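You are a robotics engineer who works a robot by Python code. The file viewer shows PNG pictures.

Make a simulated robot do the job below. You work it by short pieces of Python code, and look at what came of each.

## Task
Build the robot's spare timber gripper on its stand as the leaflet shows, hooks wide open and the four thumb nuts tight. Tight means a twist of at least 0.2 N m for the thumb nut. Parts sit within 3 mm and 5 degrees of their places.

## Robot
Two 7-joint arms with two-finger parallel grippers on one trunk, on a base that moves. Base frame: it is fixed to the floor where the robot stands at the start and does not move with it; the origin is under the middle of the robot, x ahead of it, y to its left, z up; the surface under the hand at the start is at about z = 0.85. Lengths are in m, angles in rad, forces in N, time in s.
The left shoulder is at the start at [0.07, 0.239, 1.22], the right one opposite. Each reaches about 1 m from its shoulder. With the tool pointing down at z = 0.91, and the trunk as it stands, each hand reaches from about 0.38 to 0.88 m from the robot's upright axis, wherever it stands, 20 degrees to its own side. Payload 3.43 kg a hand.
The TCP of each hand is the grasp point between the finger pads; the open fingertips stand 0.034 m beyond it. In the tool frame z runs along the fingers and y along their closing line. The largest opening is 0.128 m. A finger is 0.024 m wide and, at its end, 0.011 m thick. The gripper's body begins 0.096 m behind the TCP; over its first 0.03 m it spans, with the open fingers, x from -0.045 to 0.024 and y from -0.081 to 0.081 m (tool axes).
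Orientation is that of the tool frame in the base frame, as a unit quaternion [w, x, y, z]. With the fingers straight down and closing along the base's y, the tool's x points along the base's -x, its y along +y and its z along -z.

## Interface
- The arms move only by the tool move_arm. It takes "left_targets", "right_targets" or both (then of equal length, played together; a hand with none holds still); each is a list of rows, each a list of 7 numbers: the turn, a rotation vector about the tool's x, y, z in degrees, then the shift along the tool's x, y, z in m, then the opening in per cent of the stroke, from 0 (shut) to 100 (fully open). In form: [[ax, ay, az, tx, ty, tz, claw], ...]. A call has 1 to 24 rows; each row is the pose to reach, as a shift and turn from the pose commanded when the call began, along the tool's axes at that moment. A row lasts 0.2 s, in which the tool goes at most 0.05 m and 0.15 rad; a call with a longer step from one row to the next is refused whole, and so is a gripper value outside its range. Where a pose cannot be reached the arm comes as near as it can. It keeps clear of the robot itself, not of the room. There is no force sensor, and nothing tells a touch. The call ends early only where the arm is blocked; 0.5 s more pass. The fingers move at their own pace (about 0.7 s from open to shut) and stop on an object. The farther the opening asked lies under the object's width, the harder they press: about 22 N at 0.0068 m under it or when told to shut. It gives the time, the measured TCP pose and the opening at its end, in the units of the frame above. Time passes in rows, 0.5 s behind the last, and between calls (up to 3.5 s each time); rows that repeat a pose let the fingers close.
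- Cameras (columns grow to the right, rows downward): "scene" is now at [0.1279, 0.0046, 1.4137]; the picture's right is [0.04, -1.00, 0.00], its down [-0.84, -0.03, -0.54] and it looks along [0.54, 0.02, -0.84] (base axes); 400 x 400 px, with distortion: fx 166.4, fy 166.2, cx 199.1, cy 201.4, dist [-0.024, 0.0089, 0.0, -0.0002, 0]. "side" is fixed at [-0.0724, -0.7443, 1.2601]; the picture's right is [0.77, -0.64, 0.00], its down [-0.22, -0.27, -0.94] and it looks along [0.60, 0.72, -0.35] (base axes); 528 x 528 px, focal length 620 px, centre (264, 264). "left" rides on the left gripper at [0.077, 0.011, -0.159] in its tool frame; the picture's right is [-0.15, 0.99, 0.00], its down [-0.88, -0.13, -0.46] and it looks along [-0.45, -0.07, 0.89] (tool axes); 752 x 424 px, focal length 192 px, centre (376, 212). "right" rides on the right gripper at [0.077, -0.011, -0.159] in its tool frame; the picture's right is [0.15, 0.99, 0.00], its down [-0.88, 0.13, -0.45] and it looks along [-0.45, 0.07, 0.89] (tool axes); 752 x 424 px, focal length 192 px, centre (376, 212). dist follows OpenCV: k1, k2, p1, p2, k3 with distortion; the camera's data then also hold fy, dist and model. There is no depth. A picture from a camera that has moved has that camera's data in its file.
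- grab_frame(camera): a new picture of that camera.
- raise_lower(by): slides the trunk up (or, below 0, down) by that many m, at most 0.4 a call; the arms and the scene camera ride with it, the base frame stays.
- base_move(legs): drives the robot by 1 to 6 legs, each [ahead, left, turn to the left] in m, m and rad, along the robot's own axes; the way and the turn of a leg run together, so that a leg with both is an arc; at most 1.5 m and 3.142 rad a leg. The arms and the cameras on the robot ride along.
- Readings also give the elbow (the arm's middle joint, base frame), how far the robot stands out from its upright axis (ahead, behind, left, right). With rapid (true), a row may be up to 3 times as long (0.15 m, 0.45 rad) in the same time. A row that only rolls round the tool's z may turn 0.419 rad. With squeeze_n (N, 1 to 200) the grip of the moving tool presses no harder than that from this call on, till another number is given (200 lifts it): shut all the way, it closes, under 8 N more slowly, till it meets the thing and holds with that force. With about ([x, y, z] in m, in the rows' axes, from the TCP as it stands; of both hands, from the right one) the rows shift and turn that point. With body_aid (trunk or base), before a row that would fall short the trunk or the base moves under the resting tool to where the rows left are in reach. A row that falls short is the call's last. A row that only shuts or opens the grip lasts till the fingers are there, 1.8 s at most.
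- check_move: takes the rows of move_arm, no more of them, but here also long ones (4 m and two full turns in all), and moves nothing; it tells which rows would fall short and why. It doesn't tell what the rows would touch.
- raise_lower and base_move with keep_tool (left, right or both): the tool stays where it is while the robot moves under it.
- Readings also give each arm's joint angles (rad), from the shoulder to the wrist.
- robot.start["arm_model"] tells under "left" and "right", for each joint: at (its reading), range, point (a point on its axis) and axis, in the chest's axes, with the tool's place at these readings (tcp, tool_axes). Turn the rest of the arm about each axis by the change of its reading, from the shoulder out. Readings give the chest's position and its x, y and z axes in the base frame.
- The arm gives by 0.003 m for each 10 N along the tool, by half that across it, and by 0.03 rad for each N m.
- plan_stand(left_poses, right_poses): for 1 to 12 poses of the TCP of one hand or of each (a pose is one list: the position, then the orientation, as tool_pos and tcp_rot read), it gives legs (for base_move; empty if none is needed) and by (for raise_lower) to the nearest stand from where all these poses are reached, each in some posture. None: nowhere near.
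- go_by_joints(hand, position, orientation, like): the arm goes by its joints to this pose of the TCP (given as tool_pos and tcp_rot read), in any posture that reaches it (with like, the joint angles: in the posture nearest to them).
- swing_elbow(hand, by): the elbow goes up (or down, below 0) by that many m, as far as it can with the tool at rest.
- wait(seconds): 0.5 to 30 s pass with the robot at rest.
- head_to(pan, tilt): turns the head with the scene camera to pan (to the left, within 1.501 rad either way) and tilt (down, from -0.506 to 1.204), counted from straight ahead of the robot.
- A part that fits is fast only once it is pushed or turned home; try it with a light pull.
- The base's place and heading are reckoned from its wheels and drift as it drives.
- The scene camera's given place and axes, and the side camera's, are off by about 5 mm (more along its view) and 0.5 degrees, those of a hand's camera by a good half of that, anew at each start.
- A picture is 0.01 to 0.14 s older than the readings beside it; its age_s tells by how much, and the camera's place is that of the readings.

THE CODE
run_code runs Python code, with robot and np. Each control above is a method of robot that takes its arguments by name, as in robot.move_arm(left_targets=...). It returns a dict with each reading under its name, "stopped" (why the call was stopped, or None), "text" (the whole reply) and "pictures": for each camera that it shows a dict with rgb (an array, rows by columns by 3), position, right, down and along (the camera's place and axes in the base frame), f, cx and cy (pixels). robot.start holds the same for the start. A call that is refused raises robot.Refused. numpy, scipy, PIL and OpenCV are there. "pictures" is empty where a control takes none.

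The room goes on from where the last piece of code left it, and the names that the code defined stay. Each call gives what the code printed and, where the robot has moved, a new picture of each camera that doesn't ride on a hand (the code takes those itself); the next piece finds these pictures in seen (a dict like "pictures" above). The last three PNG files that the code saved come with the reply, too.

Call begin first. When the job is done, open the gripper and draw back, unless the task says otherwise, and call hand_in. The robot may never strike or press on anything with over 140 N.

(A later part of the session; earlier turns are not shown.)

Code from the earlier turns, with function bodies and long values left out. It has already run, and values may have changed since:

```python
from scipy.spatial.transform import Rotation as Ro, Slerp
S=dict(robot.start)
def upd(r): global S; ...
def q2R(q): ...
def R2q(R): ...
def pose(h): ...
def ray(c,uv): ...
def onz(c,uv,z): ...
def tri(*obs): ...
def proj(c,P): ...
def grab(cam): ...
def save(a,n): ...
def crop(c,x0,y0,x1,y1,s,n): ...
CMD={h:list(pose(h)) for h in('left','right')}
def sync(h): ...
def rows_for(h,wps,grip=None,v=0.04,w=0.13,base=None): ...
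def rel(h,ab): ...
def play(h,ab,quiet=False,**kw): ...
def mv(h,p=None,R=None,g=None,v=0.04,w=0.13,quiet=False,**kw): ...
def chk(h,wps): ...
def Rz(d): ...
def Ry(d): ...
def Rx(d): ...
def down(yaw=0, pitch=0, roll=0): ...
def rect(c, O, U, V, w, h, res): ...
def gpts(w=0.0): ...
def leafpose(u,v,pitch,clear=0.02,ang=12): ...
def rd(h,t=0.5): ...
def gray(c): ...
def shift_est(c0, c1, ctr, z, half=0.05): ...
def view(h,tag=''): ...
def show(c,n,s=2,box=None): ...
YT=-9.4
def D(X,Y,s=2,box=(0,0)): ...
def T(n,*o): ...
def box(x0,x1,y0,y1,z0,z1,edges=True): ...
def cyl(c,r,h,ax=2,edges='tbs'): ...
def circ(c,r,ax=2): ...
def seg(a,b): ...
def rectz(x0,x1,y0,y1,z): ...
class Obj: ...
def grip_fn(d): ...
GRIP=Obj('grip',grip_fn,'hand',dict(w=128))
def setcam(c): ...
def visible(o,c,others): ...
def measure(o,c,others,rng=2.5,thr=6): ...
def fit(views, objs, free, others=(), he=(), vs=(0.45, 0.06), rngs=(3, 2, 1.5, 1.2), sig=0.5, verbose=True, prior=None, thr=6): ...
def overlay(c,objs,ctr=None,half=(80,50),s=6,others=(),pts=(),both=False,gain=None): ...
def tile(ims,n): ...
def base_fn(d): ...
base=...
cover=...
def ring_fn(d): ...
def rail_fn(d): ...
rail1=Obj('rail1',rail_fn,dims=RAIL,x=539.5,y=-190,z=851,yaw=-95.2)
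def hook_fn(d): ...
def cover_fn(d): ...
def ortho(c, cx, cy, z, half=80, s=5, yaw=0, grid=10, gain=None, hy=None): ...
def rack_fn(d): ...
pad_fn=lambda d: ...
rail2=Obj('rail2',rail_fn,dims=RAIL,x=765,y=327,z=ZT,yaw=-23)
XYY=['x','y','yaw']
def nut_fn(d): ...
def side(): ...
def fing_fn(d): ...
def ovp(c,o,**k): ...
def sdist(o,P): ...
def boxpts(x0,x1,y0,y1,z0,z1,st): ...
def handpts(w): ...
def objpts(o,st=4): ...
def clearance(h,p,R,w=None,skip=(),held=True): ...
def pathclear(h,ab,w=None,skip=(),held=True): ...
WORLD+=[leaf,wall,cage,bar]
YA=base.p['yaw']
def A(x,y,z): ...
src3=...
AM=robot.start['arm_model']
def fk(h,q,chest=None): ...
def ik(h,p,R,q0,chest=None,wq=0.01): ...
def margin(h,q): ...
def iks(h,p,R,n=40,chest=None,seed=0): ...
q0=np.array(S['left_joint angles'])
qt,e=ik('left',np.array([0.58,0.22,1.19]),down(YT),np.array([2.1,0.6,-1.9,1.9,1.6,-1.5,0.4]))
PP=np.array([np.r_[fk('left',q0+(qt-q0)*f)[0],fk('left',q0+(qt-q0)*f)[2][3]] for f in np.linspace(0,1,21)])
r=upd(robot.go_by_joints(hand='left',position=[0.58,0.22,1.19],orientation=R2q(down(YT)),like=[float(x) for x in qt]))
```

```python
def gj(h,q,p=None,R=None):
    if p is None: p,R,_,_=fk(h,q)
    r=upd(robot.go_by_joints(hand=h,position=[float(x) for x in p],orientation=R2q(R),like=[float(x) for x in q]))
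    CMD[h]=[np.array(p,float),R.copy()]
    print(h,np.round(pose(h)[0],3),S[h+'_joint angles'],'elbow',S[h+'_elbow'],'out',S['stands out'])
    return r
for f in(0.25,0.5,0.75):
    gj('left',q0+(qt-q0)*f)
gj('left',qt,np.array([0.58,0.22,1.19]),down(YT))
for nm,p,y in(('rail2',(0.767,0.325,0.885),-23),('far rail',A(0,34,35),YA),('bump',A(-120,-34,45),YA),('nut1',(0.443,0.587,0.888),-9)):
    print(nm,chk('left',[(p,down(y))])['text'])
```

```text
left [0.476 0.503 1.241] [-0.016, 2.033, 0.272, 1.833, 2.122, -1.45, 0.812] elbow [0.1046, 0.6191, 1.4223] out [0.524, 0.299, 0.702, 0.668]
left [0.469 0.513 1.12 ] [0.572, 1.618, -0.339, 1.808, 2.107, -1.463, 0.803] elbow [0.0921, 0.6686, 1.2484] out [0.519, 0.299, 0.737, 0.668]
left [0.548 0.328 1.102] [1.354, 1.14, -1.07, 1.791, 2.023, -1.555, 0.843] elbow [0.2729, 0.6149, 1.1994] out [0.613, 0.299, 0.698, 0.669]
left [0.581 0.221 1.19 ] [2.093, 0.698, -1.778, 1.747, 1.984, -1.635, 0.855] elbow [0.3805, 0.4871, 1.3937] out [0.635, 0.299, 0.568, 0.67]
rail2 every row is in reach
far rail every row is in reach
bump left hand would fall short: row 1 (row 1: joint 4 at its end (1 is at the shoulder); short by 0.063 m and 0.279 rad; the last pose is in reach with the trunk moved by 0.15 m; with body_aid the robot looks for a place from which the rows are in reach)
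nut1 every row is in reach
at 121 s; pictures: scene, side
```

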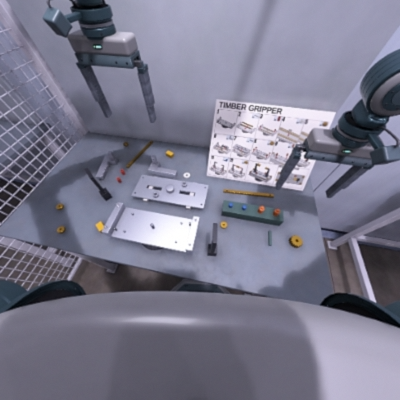

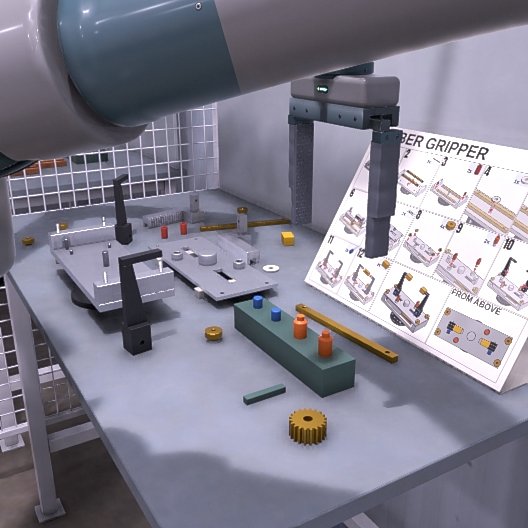

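```python
src4=r'''
def pct(mm): return float(np.clip(mm/128*100,0,100))
def grip_fn(d):
    w=d.w/2
    return [box(-12,12,w,w+11,-10,34,0),box(-12,12,-w-11,-w,-10,34,0),box(-12.5,12.5,w,w+17,-96,-6,0),box(-12.5,12.5,-w-17,-w,-96,-6,0),box(-45,25,-86,86,-200,-95,0)]
GRIP.fn=grip_fn
def refs(c,n=7,skip=()):
    L=[o for o in WORLD if o.frame=='w' and o not in skip and o.name not in('leaf','wall','cage','bar','pinion') and not getattr(o,'noref',False)]
    L.sort(key=lambda o:np.linalg.norm(o.local()[0]-c['TP'])-(0.25 if o.name in('base','cover','block') else 0))
    return L[:n]
def look(h,ref=None,skip=(),rngs=(2.5,1.5,1.2,1.2),**k):
    c=view(h);setcam(c)
    fit([c],refs(c,skip=skip) if ref is None else ref,{},others=[o for o in WORLD if o.frame==h or (o.frame=='w' and np.linalg.norm(o.local()[0]-c['TP'])<0.35)],rngs=rngs,verbose=False,sig=0.8,**k)
    return c
def perr(c,p,R):
    return (np.asarray(p)-c['TP'])*1000,np.degrees(Ro.from_matrix(R@c['TR'].T).as_rotvec())
def nudge(h,d=(0,0,0),a=(0,0,0),g=None,quiet=True,**k):
    p,R=CMD[h];return mv(h,p+np.array(d,float)/1000,Ro.from_rotvec(np.radians(a)).as_matrix()@R,g,quiet=quiet,**k)
def servo(h,p,R,tol=0.4,tola=0.2,n=5,tolz=0.7,gain=0.8,verbose=True,**k):
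    for i in range(n+1):
        c=look(h,**k);e,a=perr(c,p,R)
        if verbose: print('  servo',np.round(e,2),np.round(a,2))
        if (np.hypot(e[0],e[1])<tol and abs(e[2])<tolz and np.abs(a).max()<tola) or i==n: break
        assert np.abs(e).max()<7
        nudge(h,e*gain,a*gain)
    return c
def go(h,wps,g=None,minclear=6,skip=(),v=0.04,w=0.13,quiet=False,**kw):
    ab=rows_for(h,wps,grip=g,v=v,w=w)
    pc=pathclear(h,ab,w=None if g is None else g*1.28,skip=skip)
    if pc[0][0]<minclear: raise RuntimeError('too close %s'%pc)
    t=chk(h,[(x[0],x[1]) for x in ab[::max(1,int(np.ceil(len(ab)/20)))]+[ab[-1]]])['text']
    if 'short' in t: raise RuntimeError(t)
    if not quiet: print('clear',pc)
    return play(h,ab,quiet=quiet,**kw)
def travel(h,p,R,zs=1.05,g=None,**k):
    p0,R0=CMD[h];p=np.array(p,float);z=max(zs,p[2]);wps=[]
    if p0[2]<z-0.002: wps.append((np.r_[p0[:2],z],R0))
    wps.append((np.r_[p[:2],z],R))
    if p[2]<z-1e-4: wps.append((p,R))
    return go(h,wps,g=g,**k)
def grip(h,mm,**k):
    p,R=CMD[h];play(h,[(p,R,pct(mm))],quiet=True,**k);return S[h+'_grip_width']*1000
def attach(o,h,c):
    t,R=o.T();o.frame=h;tl=c['TR'].T@(t-c['TP'])*1000;o.R0=c['TR'].T@R;o.p.update(x=tl[0],y=tl[1],z=tl[2],yaw=0,rx=0,ry=0)
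def detach(o,p,yaw,R0=None):
    o.frame='w';o.R0=np.eye(3) if R0 is None else R0;o.p.update(x=p[0]*1000,y=p[1]*1000,z=p[2]*1000,yaw=yaw,rx=0,ry=0)
UP=np.array([0,0,0.001])
'''
open('movlib.py','w').write(src4);exec(src4)
go('left',[((0.56,0.45,1.17),down(YT))])
print(S['left_joint angles'],S['stands out'])
h='right';Rg=down(rail1.p['yaw']);pg=rail1.W((0,0,35))
travel(h,pg+15*UP,Rg,1.06,g=pct(30))
c=servo(h,pg+15*UP,Rg)
fit([c],[rail1],{rail1:XYY},others=WORLD,vs=None,rngs=(1.5,1.2))
save(overlay(c,WORLD,s=2),'a.png')
```

```text
clear [(152.2, 'hookL'), (263.3, 'red0'), (264.0, 'cover')]
left at [0.5622 0.4477 1.1693] err mm [ 2.2 -2.3 -0.7] deg [-0.2   0.36 -0.12] w 0.1277
[2.098, 1.096, -1.81, 1.689, 1.84, -1.772, 0.428] [0.616, 0.299, 0.683, 0.669]
clear [(11.8, 'rail1'), (16.0, 'table'), (38.6, 'leaf')]
right at [ 0.5398 -0.1879  0.8989] err mm [-1.  -0.2 -1.3] deg [ 0.24 -0.09  0.09] w 0.0293
  servo [1.19 0.2  1.36] [-0.29 -0.    0.01]
  servo [ 0.27 -0.12  0.18] [ 0.42 -0.04 -0.05]
  servo [ 0.09  0.44 -1.02] [-0.03 -0.18  0.08]
  servo [ 0.1  -0.15 -0.87] [-0.08 -0.18  0.05]
  servo [ 0.43  0.47 -0.04] [-0.01  0.36  0.  ]
  servo [0.49 0.54 0.11] [-0.02  0.39  0.03]
n 103 med|r| 0.15
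  rail1 x=540.85(0.07) y=-188.06(0.22) yaw=-95.08(0.06)
at 129 s; pictures: scene, side, a.png
```

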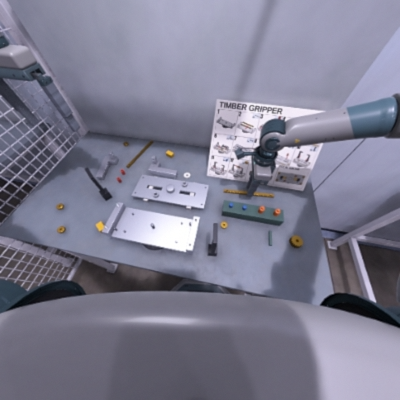

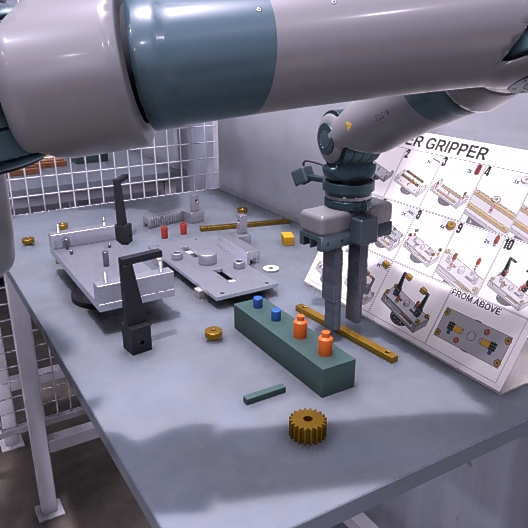

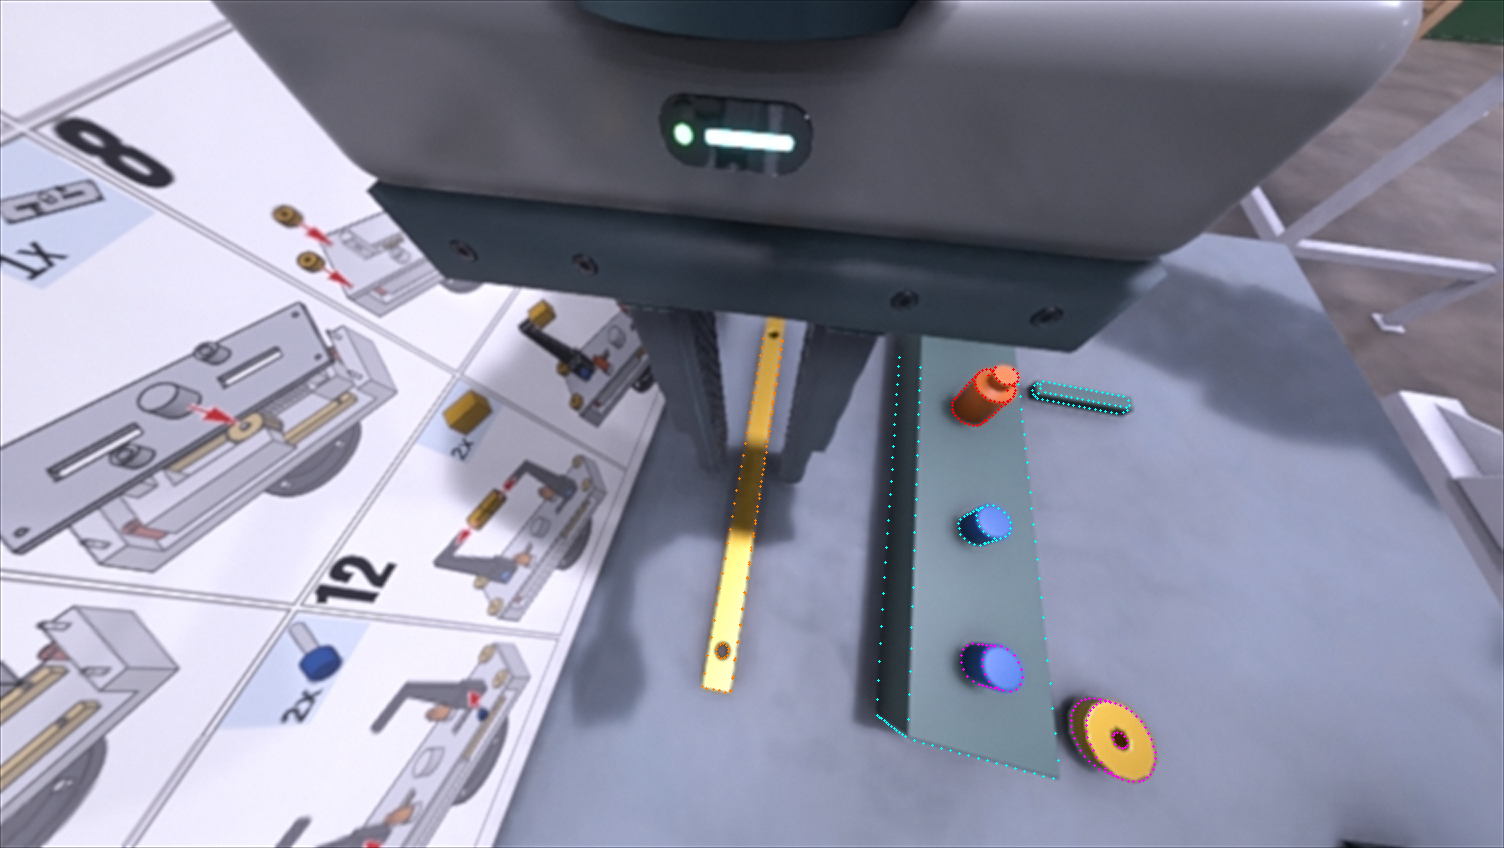

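```python
def armclear(h,q=None):
    p,R,pts,_=fk(h,S[h+'_joint angles'] if q is None else q);out={}
    for a,b,r in((pts[1],pts[3],85),(pts[3],pts[5],65),(pts[5],pts[6],55)):
        P=a+(b-a)*np.linspace(0,1,15)[:,None]
        for o in WORLD:
            if o.frame=='w' and o.name in('leaf','wall','cage','hookL','hookR','base','cover','block'): out[o.name]=min(out.get(o.name,1e9),sdist(o,P).min()-r)
    return sorted([(round(float(v)),k) for k,v in out.items()])[:3]
print(armclear('right'),armclear('left'))
nudge(h,(0,0,-15),v=0.008)
c=look(h);print(perr(c,pg,Rg))
print(grip(h,0))
c=look(h,skip=[rail1]);print(perr(c,pg,Rg))
attach(rail1,h,c)
nudge(h,(0,0,25),v=0.01)
c=look(h)
P6=['x','y','z','yaw','rx','ry']
print(rail1.p)
fit([c],[rail1],{rail1:['x','y','yaw']},others=WORLD,vs=None,rngs=(2.5,1.5,1.2,1.2))
print(S['right_grip_width'])
save(overlay(c,[rail1],c['TP']+c['TR']@[0.03,0,0.03],(60,110),5,others=WORLD,both=True),'a.png')
```

```text
[(121, 'leaf'), (153, 'block'), (212, 'hookR')] [(81, 'cage'), (279, 'wall'), (288, 'base')]
(array([-0.3378, -0.0115,  0.0614]), array([-0.0669,  0.0971,  0.0657]))
11.6
(array([-0.0704,  0.2165,  0.1655]), array([-0.0635,  0.0292,  0.0555]))
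{'x': np.float64(-0.15331417521057533), 'y': np.float64(-0.028201787141504366), 'z': np.float64(34.834312259612936), 'yaw': 0, 'rx': 0, 'ry': 0}
n 72 med|r| 0.22
  rail1 x=-0.22(0.15) y=0.24(0.11) yaw=0.05(0.09)
0.0116
at 132 s; pictures: scene, side, a.png
```

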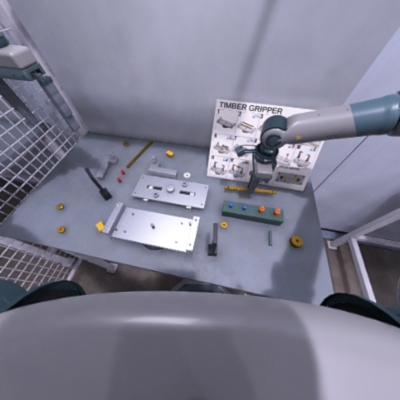

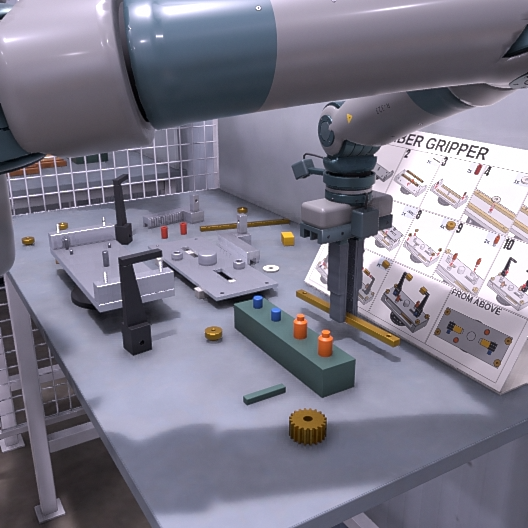

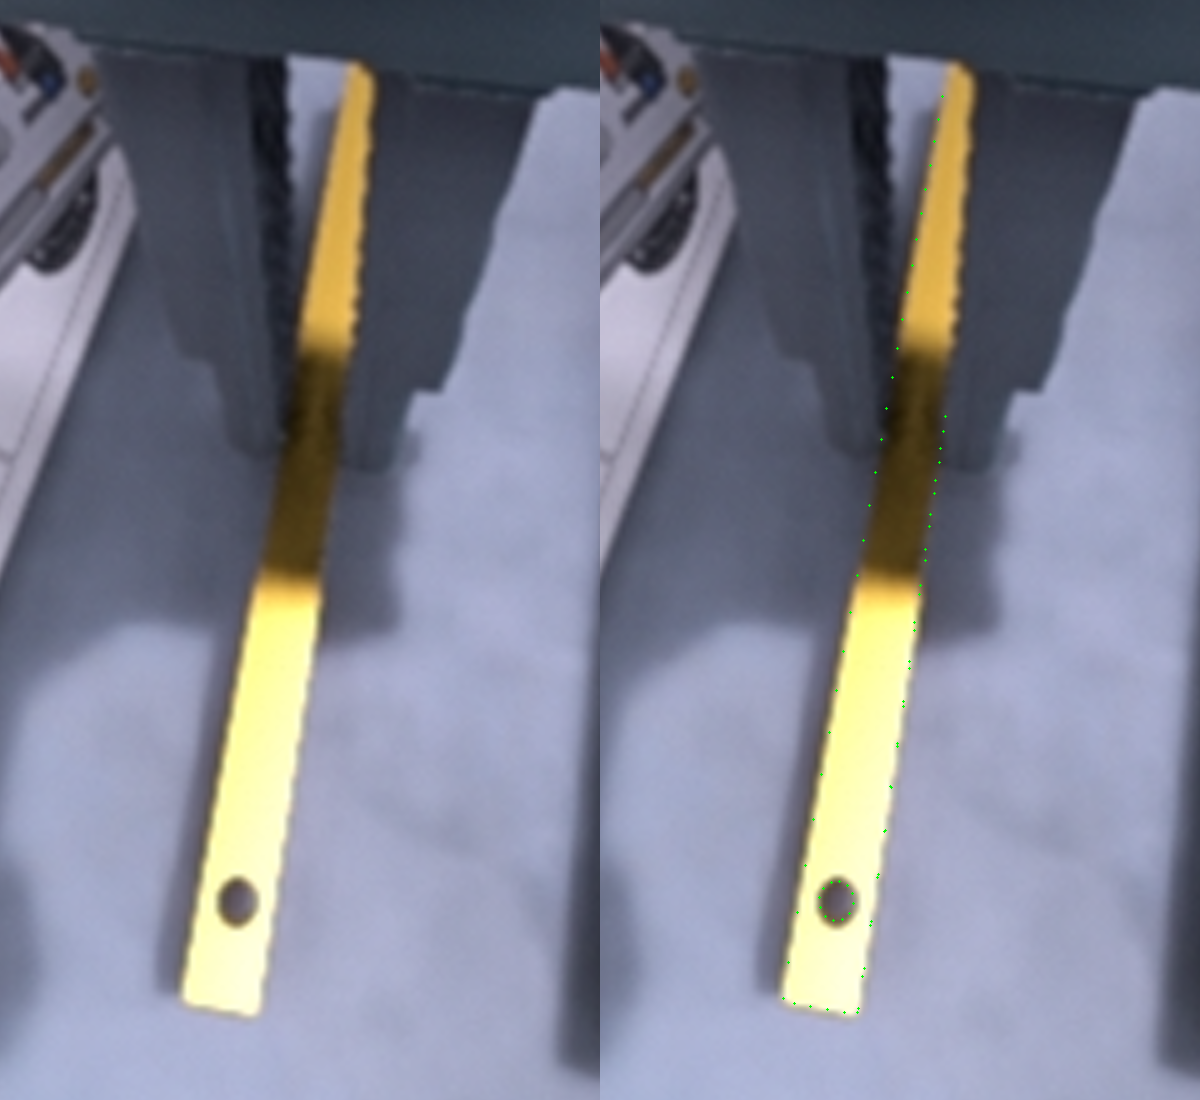

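```python
def tool_for(o,p,Robj):
    t,Rl=o.local();R=Robj@Rl.T;return np.asarray(p)-R@t,R
pT,RT=tool_for(rail1,A(0,-34,0),Rz(YA))
travel(h,pT+14*UP,RT,1.05,minclear=4)
c=servo(h,pT+10*UP,RT,tol=0.3,tola=0.25,n=6,ref=[base,cover])
print(armclear(h),S['right_joint angles'])
save(overlay(c,[rail1,base],s=2,others=WORLD),'a.png')
save(overlay(c,[rail1,base],A(-90,-34,6),(30,30),12,others=WORLD,both=True,pts=[A(-90,-34,6)]),'b.png')
sd=side();save(overlay(sd,[base],A(0,-34,0),(70,60),6,others=WORLD,both=True),'c.png')
```

```text
clear [(8.0, 'base'), (35.0, 'hookR'), (36.3, 'table')]
right at [0.3145 0.174  0.9497] err mm [-0.7  0.5 -1.2] deg [-0.22  0.05  0.09] w 0.0116
  servo [ 0.04 -0.02 -2.52] [ 0.11 -0.07 -0.09]
  servo [ 0.84  0.08 -1.13] [ 0.24 -0.06 -0.07]
  servo [ 1.02  0.38 -0.94] [-0.16 -0.2  -0.07]
  servo [ 0.26  0.35 -0.11] [-0.14  0.2  -0.04]
  servo [-0.25  0.66  0.04] [-0.17  0.18  0.26]
  servo [-0.38  0.58 -0.11] [-0.04  0.11 -0.04]
  servo [ 0.67 -0.32  0.33] [-0.07  0.13 -0.11]
[(152, 'base'), (192, 'hookR'), (253, 'cover')] [1.92, -0.291, -1.918, 1.993, -1.428, 1.035, 0.777]
at 139 s; pictures: scene, side, a.png, b.png, c.png
```

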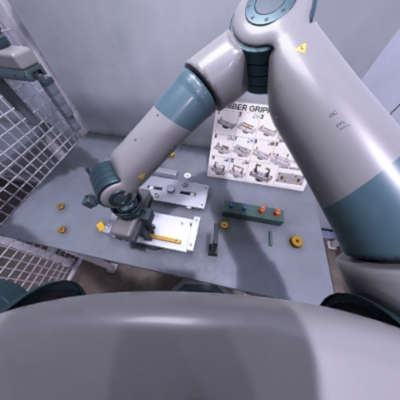

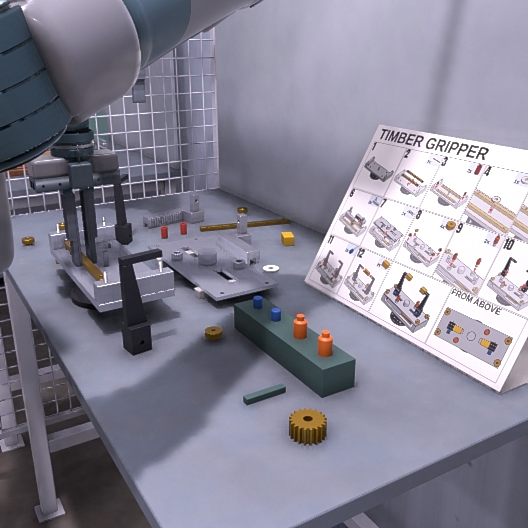

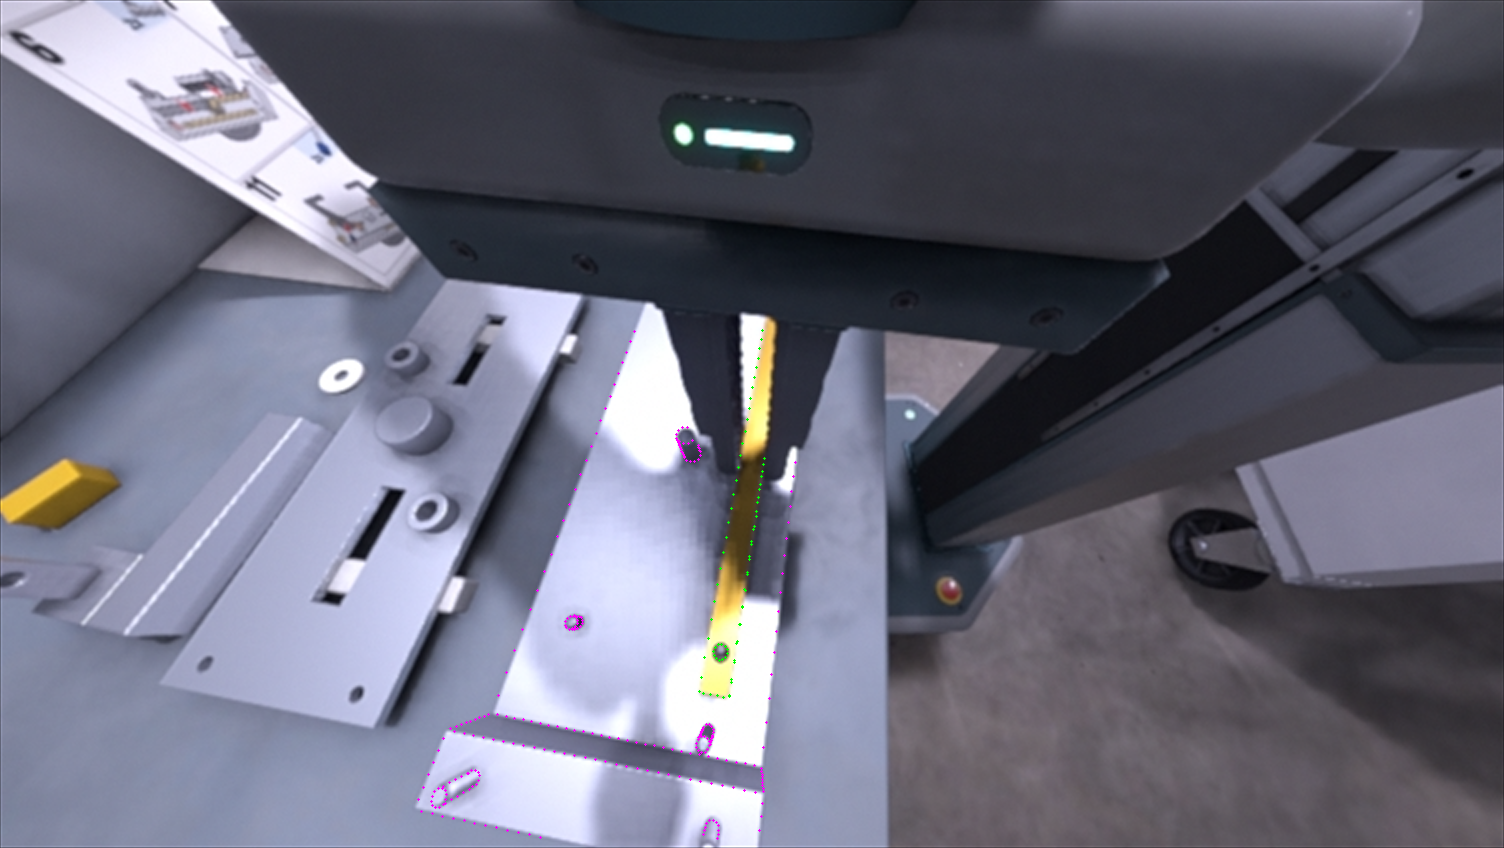

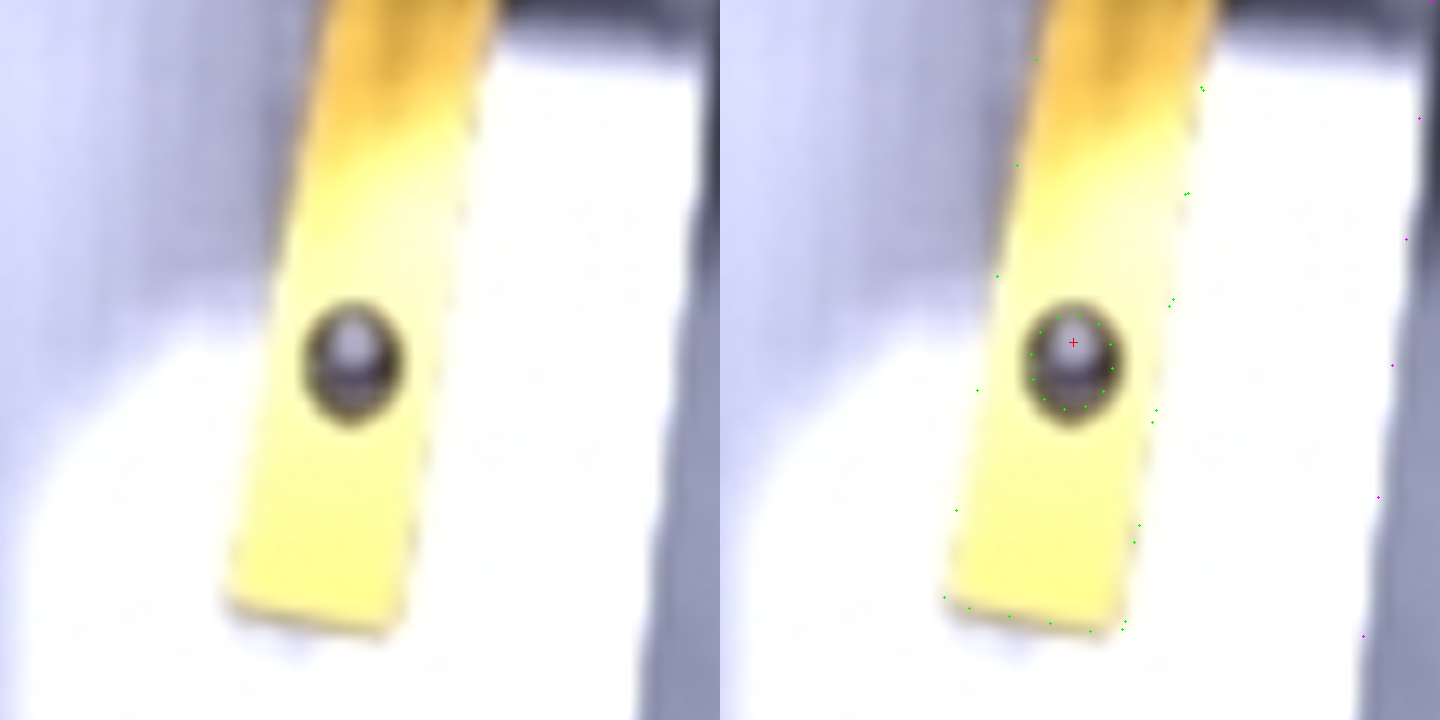

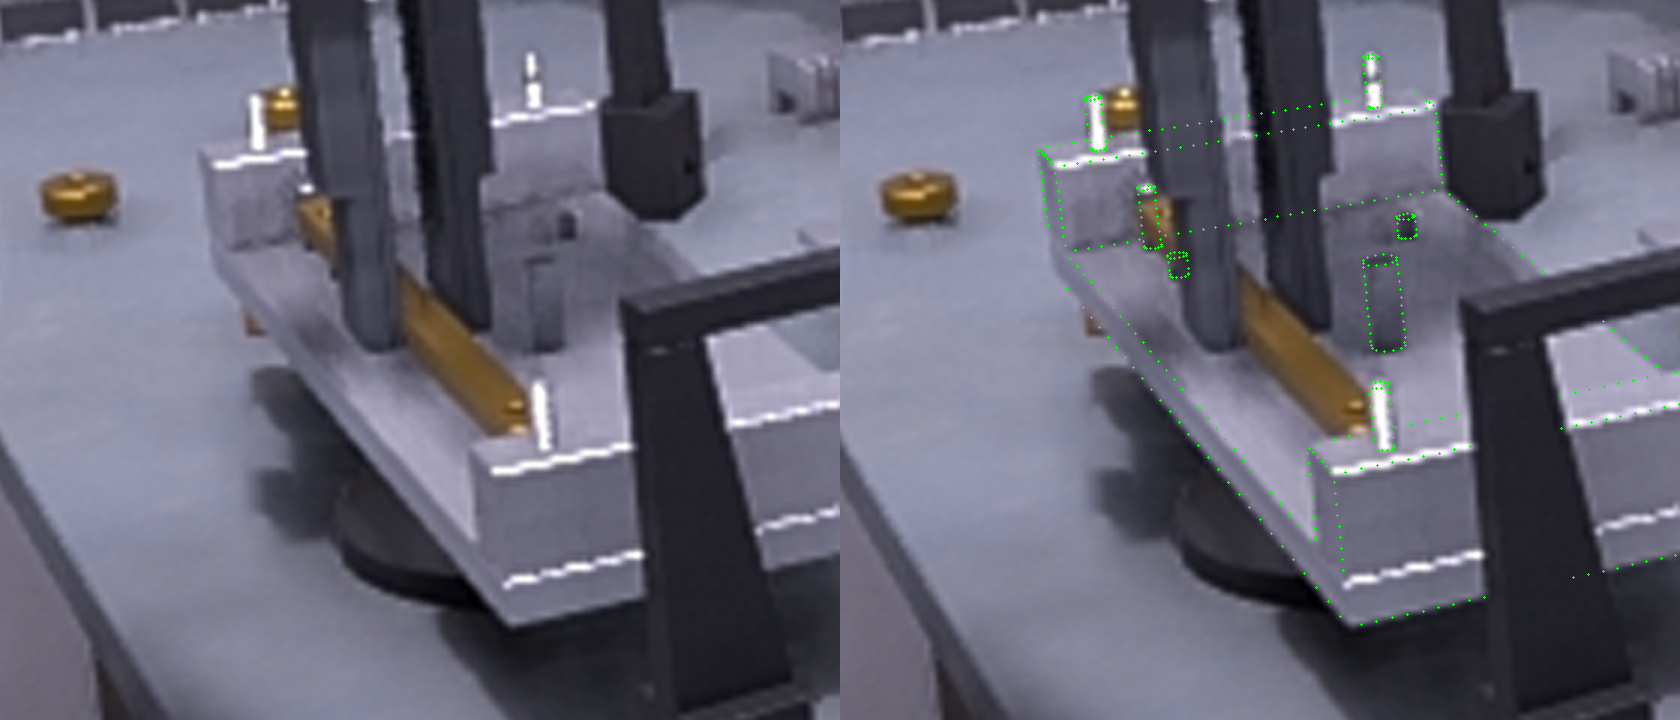

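```python
def descend(h,pT,RT,levels,ax=np.array([0,0,1.]),gain=0.6,maxlag=2.5,**k):
    # levels: mm along ax from the seated pose; stops if the hand lags behind
    c=look(h,**k);off0=(c['TP']-CMD[h][0])@ax*1000;lag=0
    for lv in levels:
        e,a=perr(c,pT,RT);lat=e-ax*(e@ax)
        cur=(CMD[h][0]-pT)@ax*1000+off0
        nudge(h,lat*gain+ax*(lv-cur),v=0.006)
        c=look(h,**k);e,a=perr(c,pT,RT);lag=-(e@ax)-lv
        print('  aim %.1f at %.2f lag %.2f lat'%(lv,-(e@ax),lag),np.round(e-ax*(e@ax),2),'ang',np.round(a,2),'w',S[h+'_grip_width'])
        if lag>maxlag: print('  lagging');break
    return c,lag
c,lag=descend(h,pT,RT,[8,6,4,2,0,-2],ref=[base,cover])
fit([c],[rail1],{rail1:['x','y','z','yaw']},others=WORLD,vs=None,rngs=(2.5,1.5,1.2,1.2))
save(overlay(c,[rail1,base],A(-90,-34,6),(30,30),12,others=WORLD,both=True,pts=[A(-90,-34,6)]),'b.png')
sd=side();save(overlay(sd,[base],A(0,-34,0),(70,60),6,others=WORLD,both=True),'c.png')
```

```text
aim 8.0 at 8.39 lag 0.39 lat [ 0.68 -0.45  0.  ] ang [-0.1   0.13 -0.09] w 0.0116
  aim 6.0 at 7.30 lag 1.30 lat [ 0.15 -0.23  0.  ] ang [ 0.08  0.06 -0.05] w 0.0116
  aim 4.0 at 5.17 lag 1.17 lat [ 0.02 -0.02  0.  ] ang [ 0.1  -0.03 -0.13] w 0.0116
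  aim 2.0 at 3.33 lag 1.33 lat [ 0.13 -0.03  0.  ] ang [ 0.07  0.05 -0.12] w 0.0116
  aim 0.0 at 1.60 lag 1.60 lat [-0.22  0.03  0.  ] ang [ 0.05  0.05 -0.09] w 0.0116
  aim -2.0 at 0.62 lag 2.62 lat [-0.33  0.11  0.  ] ang [ 0.06  0.   -0.12] w 0.0116
  lagging
n 59 med|r| 0.22
  rail1 x=0.65(0.28) y=0.03(0.20) z=35.92(2.11) yaw=-0.01(0.10)
at 142 s; pictures: scene, side, b.png, c.png
```

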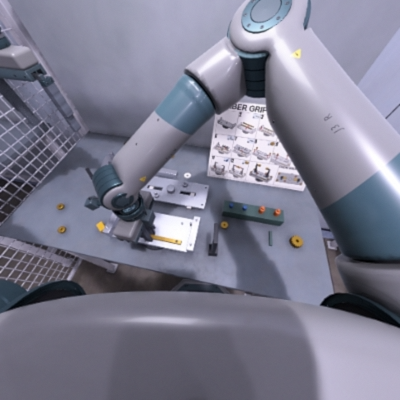

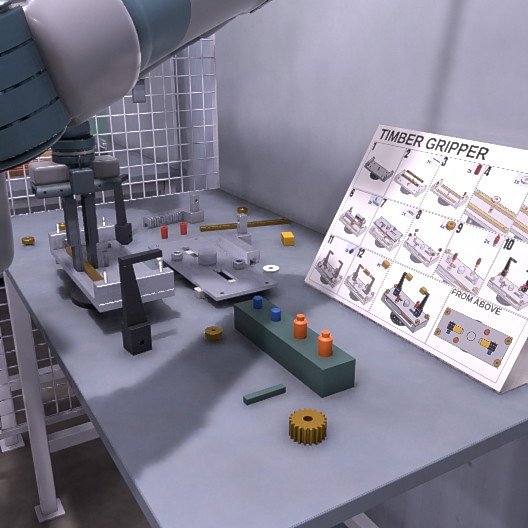

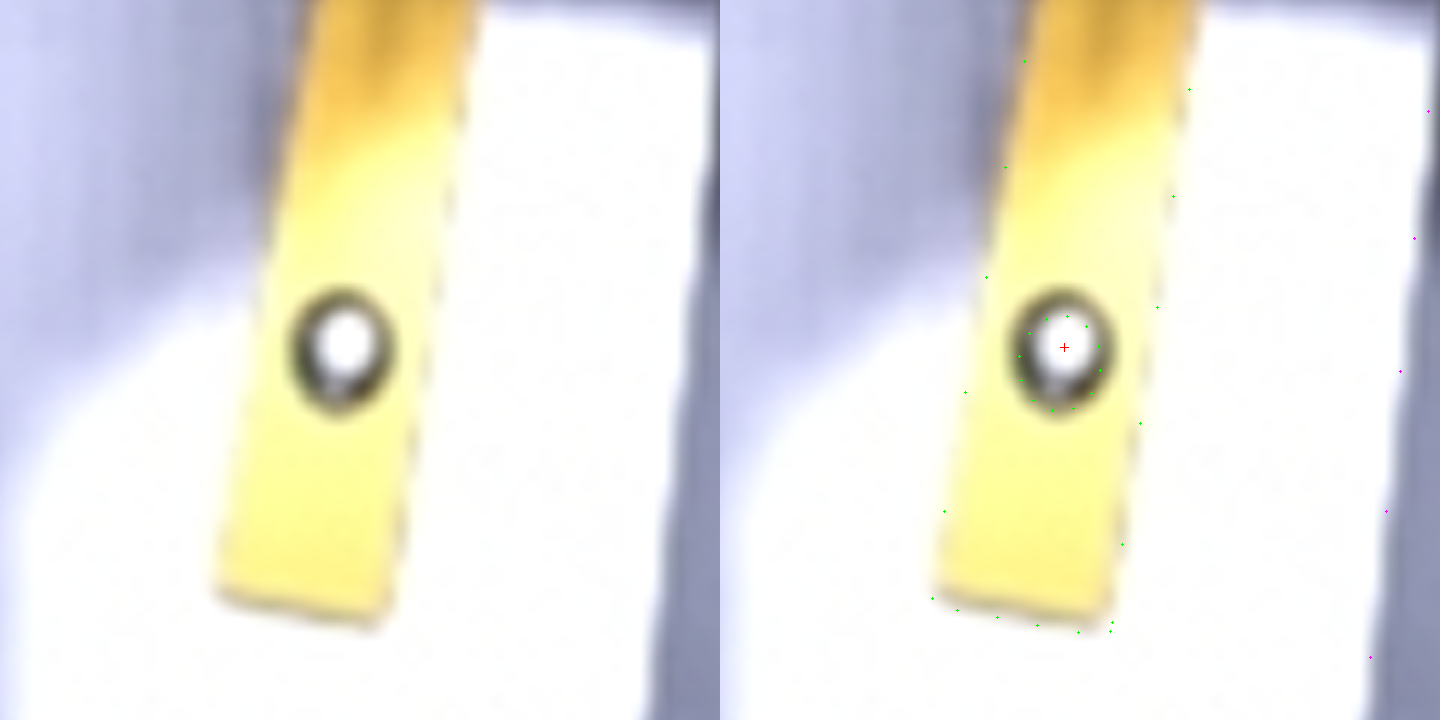

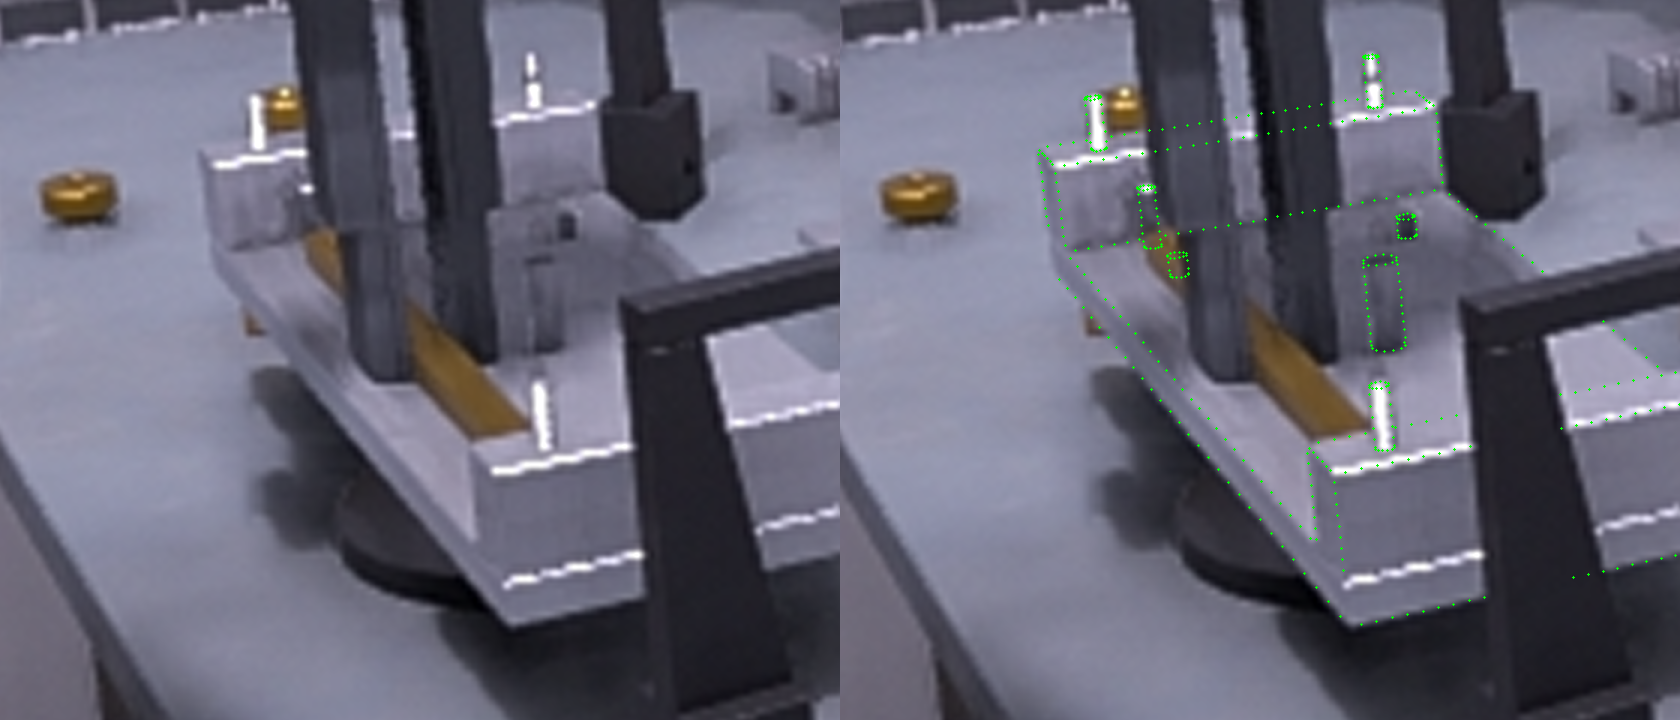

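```python
c,lag=descend(h,pT,RT,[-1.5,-3],ref=[base,cover],maxlag=5,gain=0)
nudge(h,(0,0,4))
grip(h,26)
detach(rail1,A(0,-34,0),YA)
nudge(h,(0,0,30),v=0.015)
c=look(h,ref=[base,cover])
nudge(h,(0,0,50),g=100)
c2=look(h,ref=[base,cover]);sd=side()
fit([c,c2,sd],[rail1],{rail1:['x','y','z','yaw','ry']},others=WORLD,vs=None,rngs=(2,1.5,1.2));print(base.L(rail1.local()[0]))
save(overlay(c2,[rail1,base],A(0,-34,6),(70,110),5,others=WORLD,both=True),'b.png')
save(overlay(sd,[base,rail1],A(0,-34,0),(70,60),6,others=WORLD,both=True),'c.png')
```

```text
aim -1.5 at 0.61 lag 2.11 lat [-0.36  0.11  0.  ] ang [ 0.05  0.01 -0.13] w 0.0116
  aim -3.0 at 0.61 lag 3.61 lat [-0.36  0.1   0.  ] ang [ 0.06  0.   -0.12] w 0.0116
n 309 med|r| 0.22
  rail1 x=315.96(0.07) y=174.06(0.11) z=902.49(0.19) yaw=-99.05(0.06) ry=-0.17(0.17)
[ -0.8476 -33.5799   0.395 ]
at 146 s; pictures: scene, side, b.png, c.png
```

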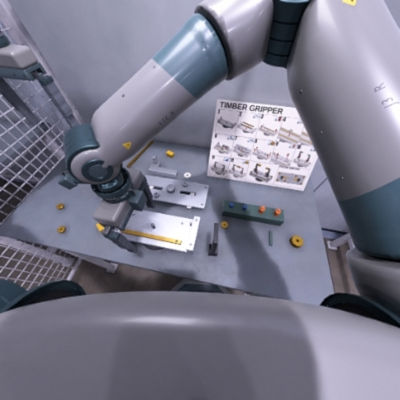

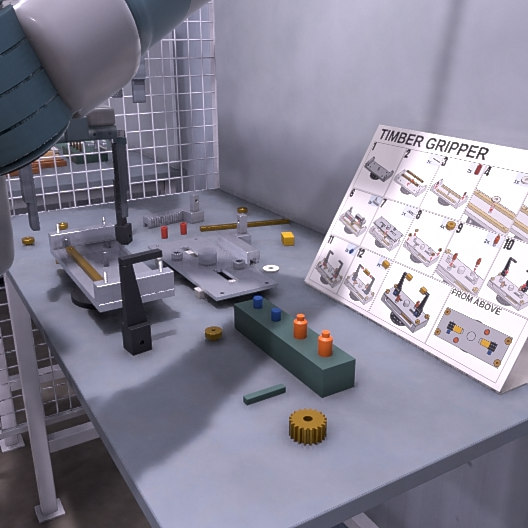

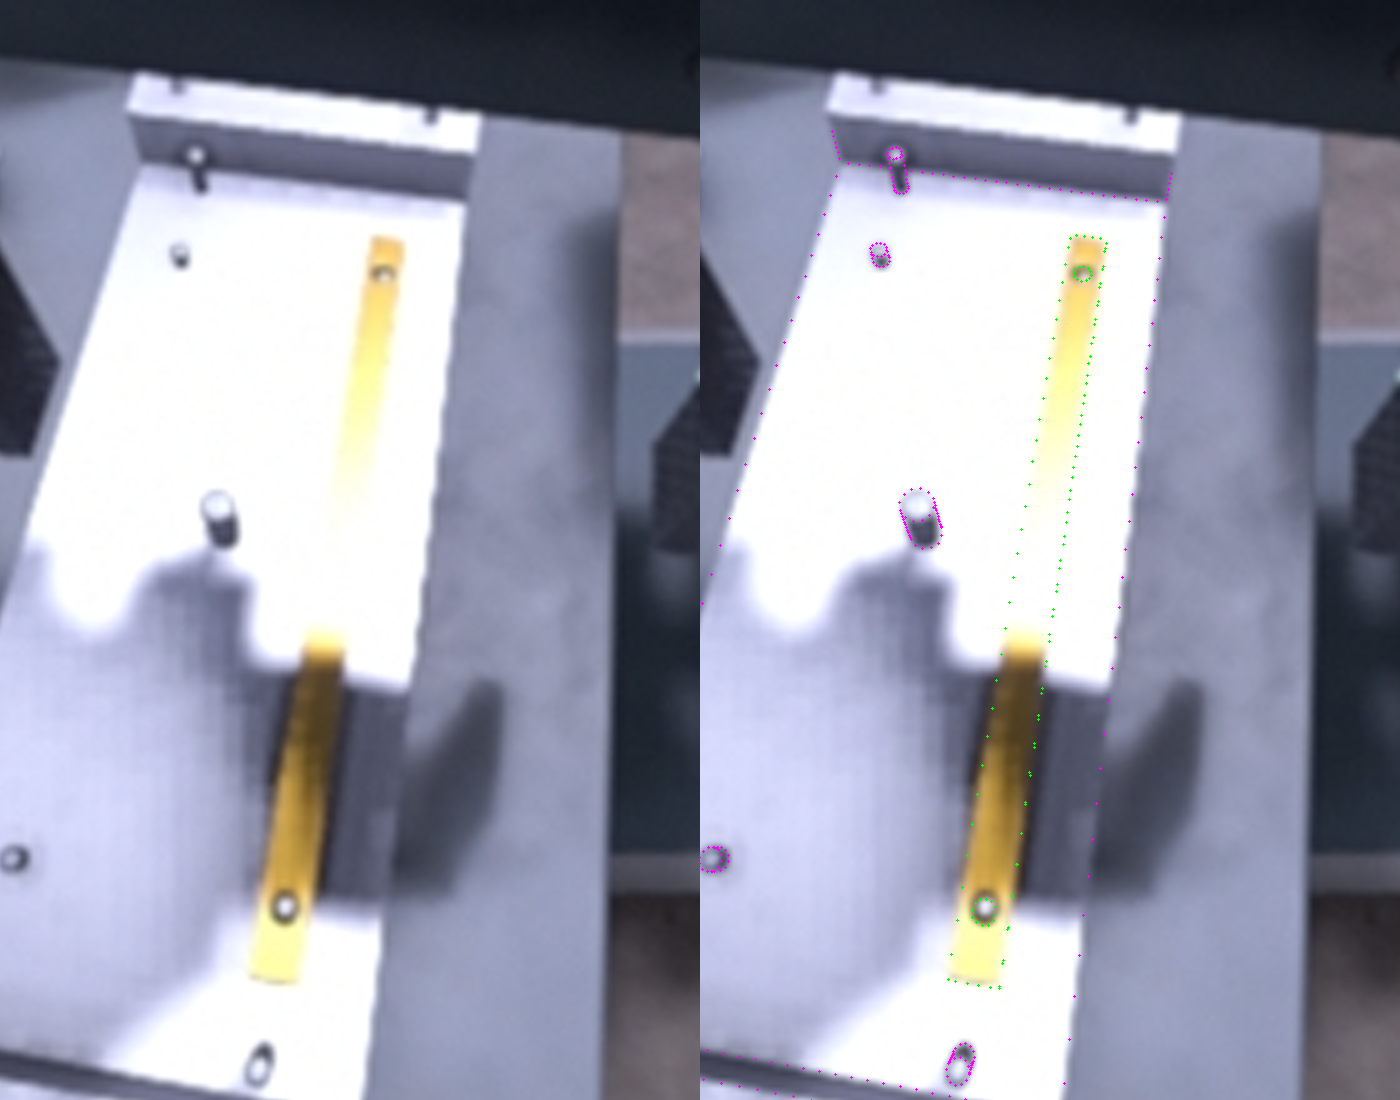

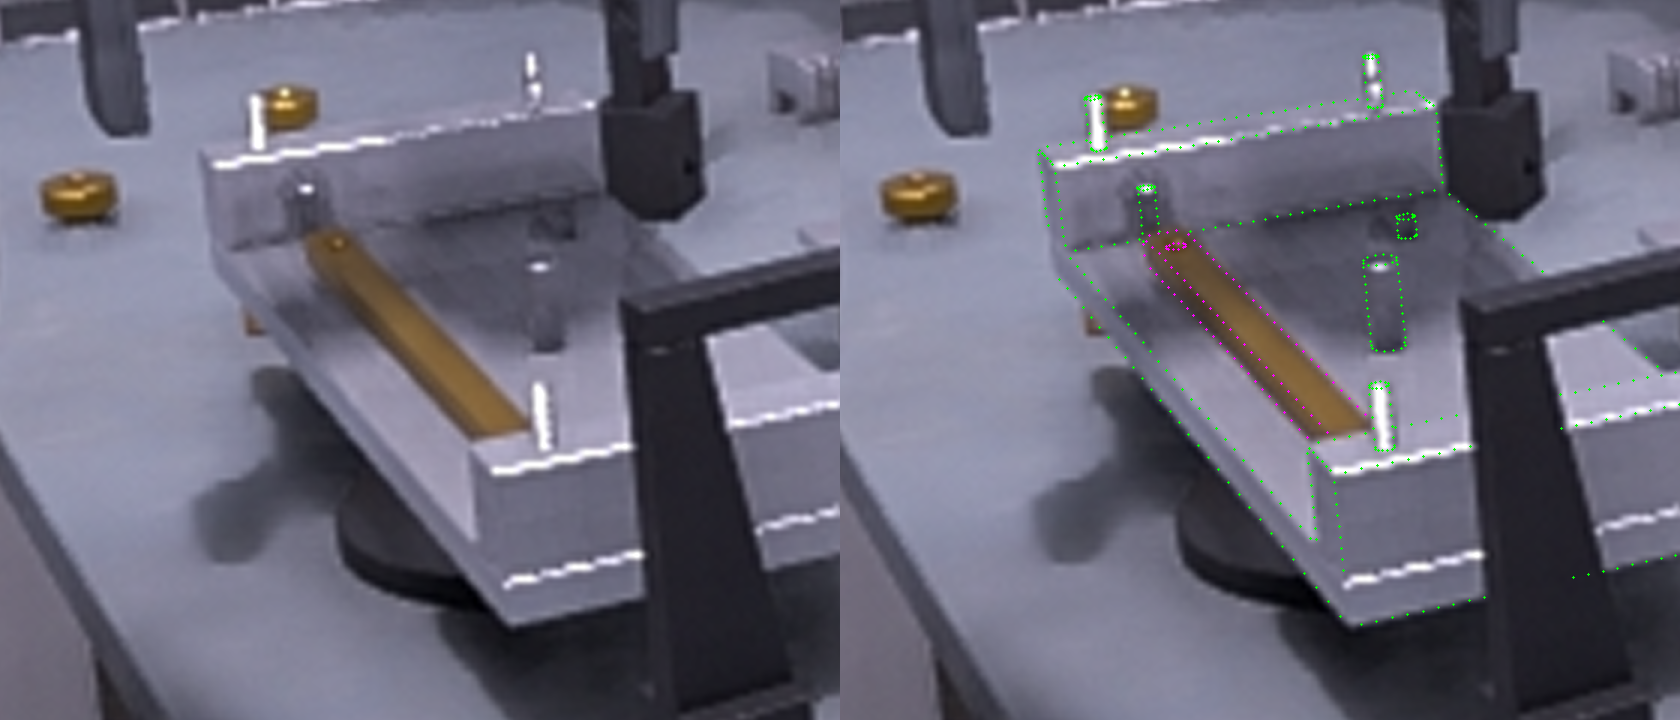

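```python
RPARK=((0.45,-0.25,1.12),down(YT-30))
travel('right',RPARK[0],RPARK[1],1.08)
h='left';Rg=down(rail2.p['yaw']);pg=rail2.W((0,0,35))
travel(h,pg+150*UP,Rg,1.1,g=pct(30));print(armclear(h),S['left_joint angles'],S['left_elbow'])
go(h,[(pg+70*UP,Rg)]);print(armclear(h),S['left_joint angles'],S['left_elbow'])
c=look(h);save(overlay(c,WORLD,s=2),'a.png')
```

```text
clear [(71.5, 'base'), (99.3, 'hookR'), (100.2, 'rail1')]
right at [ 0.4469 -0.2505  1.1218] err mm [-3.1 -0.5  1.8] deg [ 0.11 -0.04  0.14] w 0.1279
clear [(52.1, 'wall'), (124.9, 'rackA'), (126.4, 'rackB')]
left at [0.768  0.3234 1.0361] err mm [ 0.8 -2.   0.9] deg [-0.07  0.25 -0.07] w 0.0304
[(53, 'wall'), (217, 'cage'), (222, 'hookL')] [1.758, 0.559, -1.84, 1.028, 1.796, -1.508, 0.04] [0.4429, 0.4378, 1.2883]
clear [(52.1, 'wall'), (63.3, 'rail2'), (71.0, 'table')]
left at [0.7676 0.324  0.9563] err mm [ 0.4 -1.4  1.1] deg [-0.11  0.02  0.04] w 0.0304
[(53, 'wall'), (179, 'hookL'), (213, 'base')] [1.637, 0.562, -1.827, 1.031, 1.735, -1.408, 0.047] [0.4475, 0.4416, 1.2416]
at 153 s; pictures: scene, side, a.png
```

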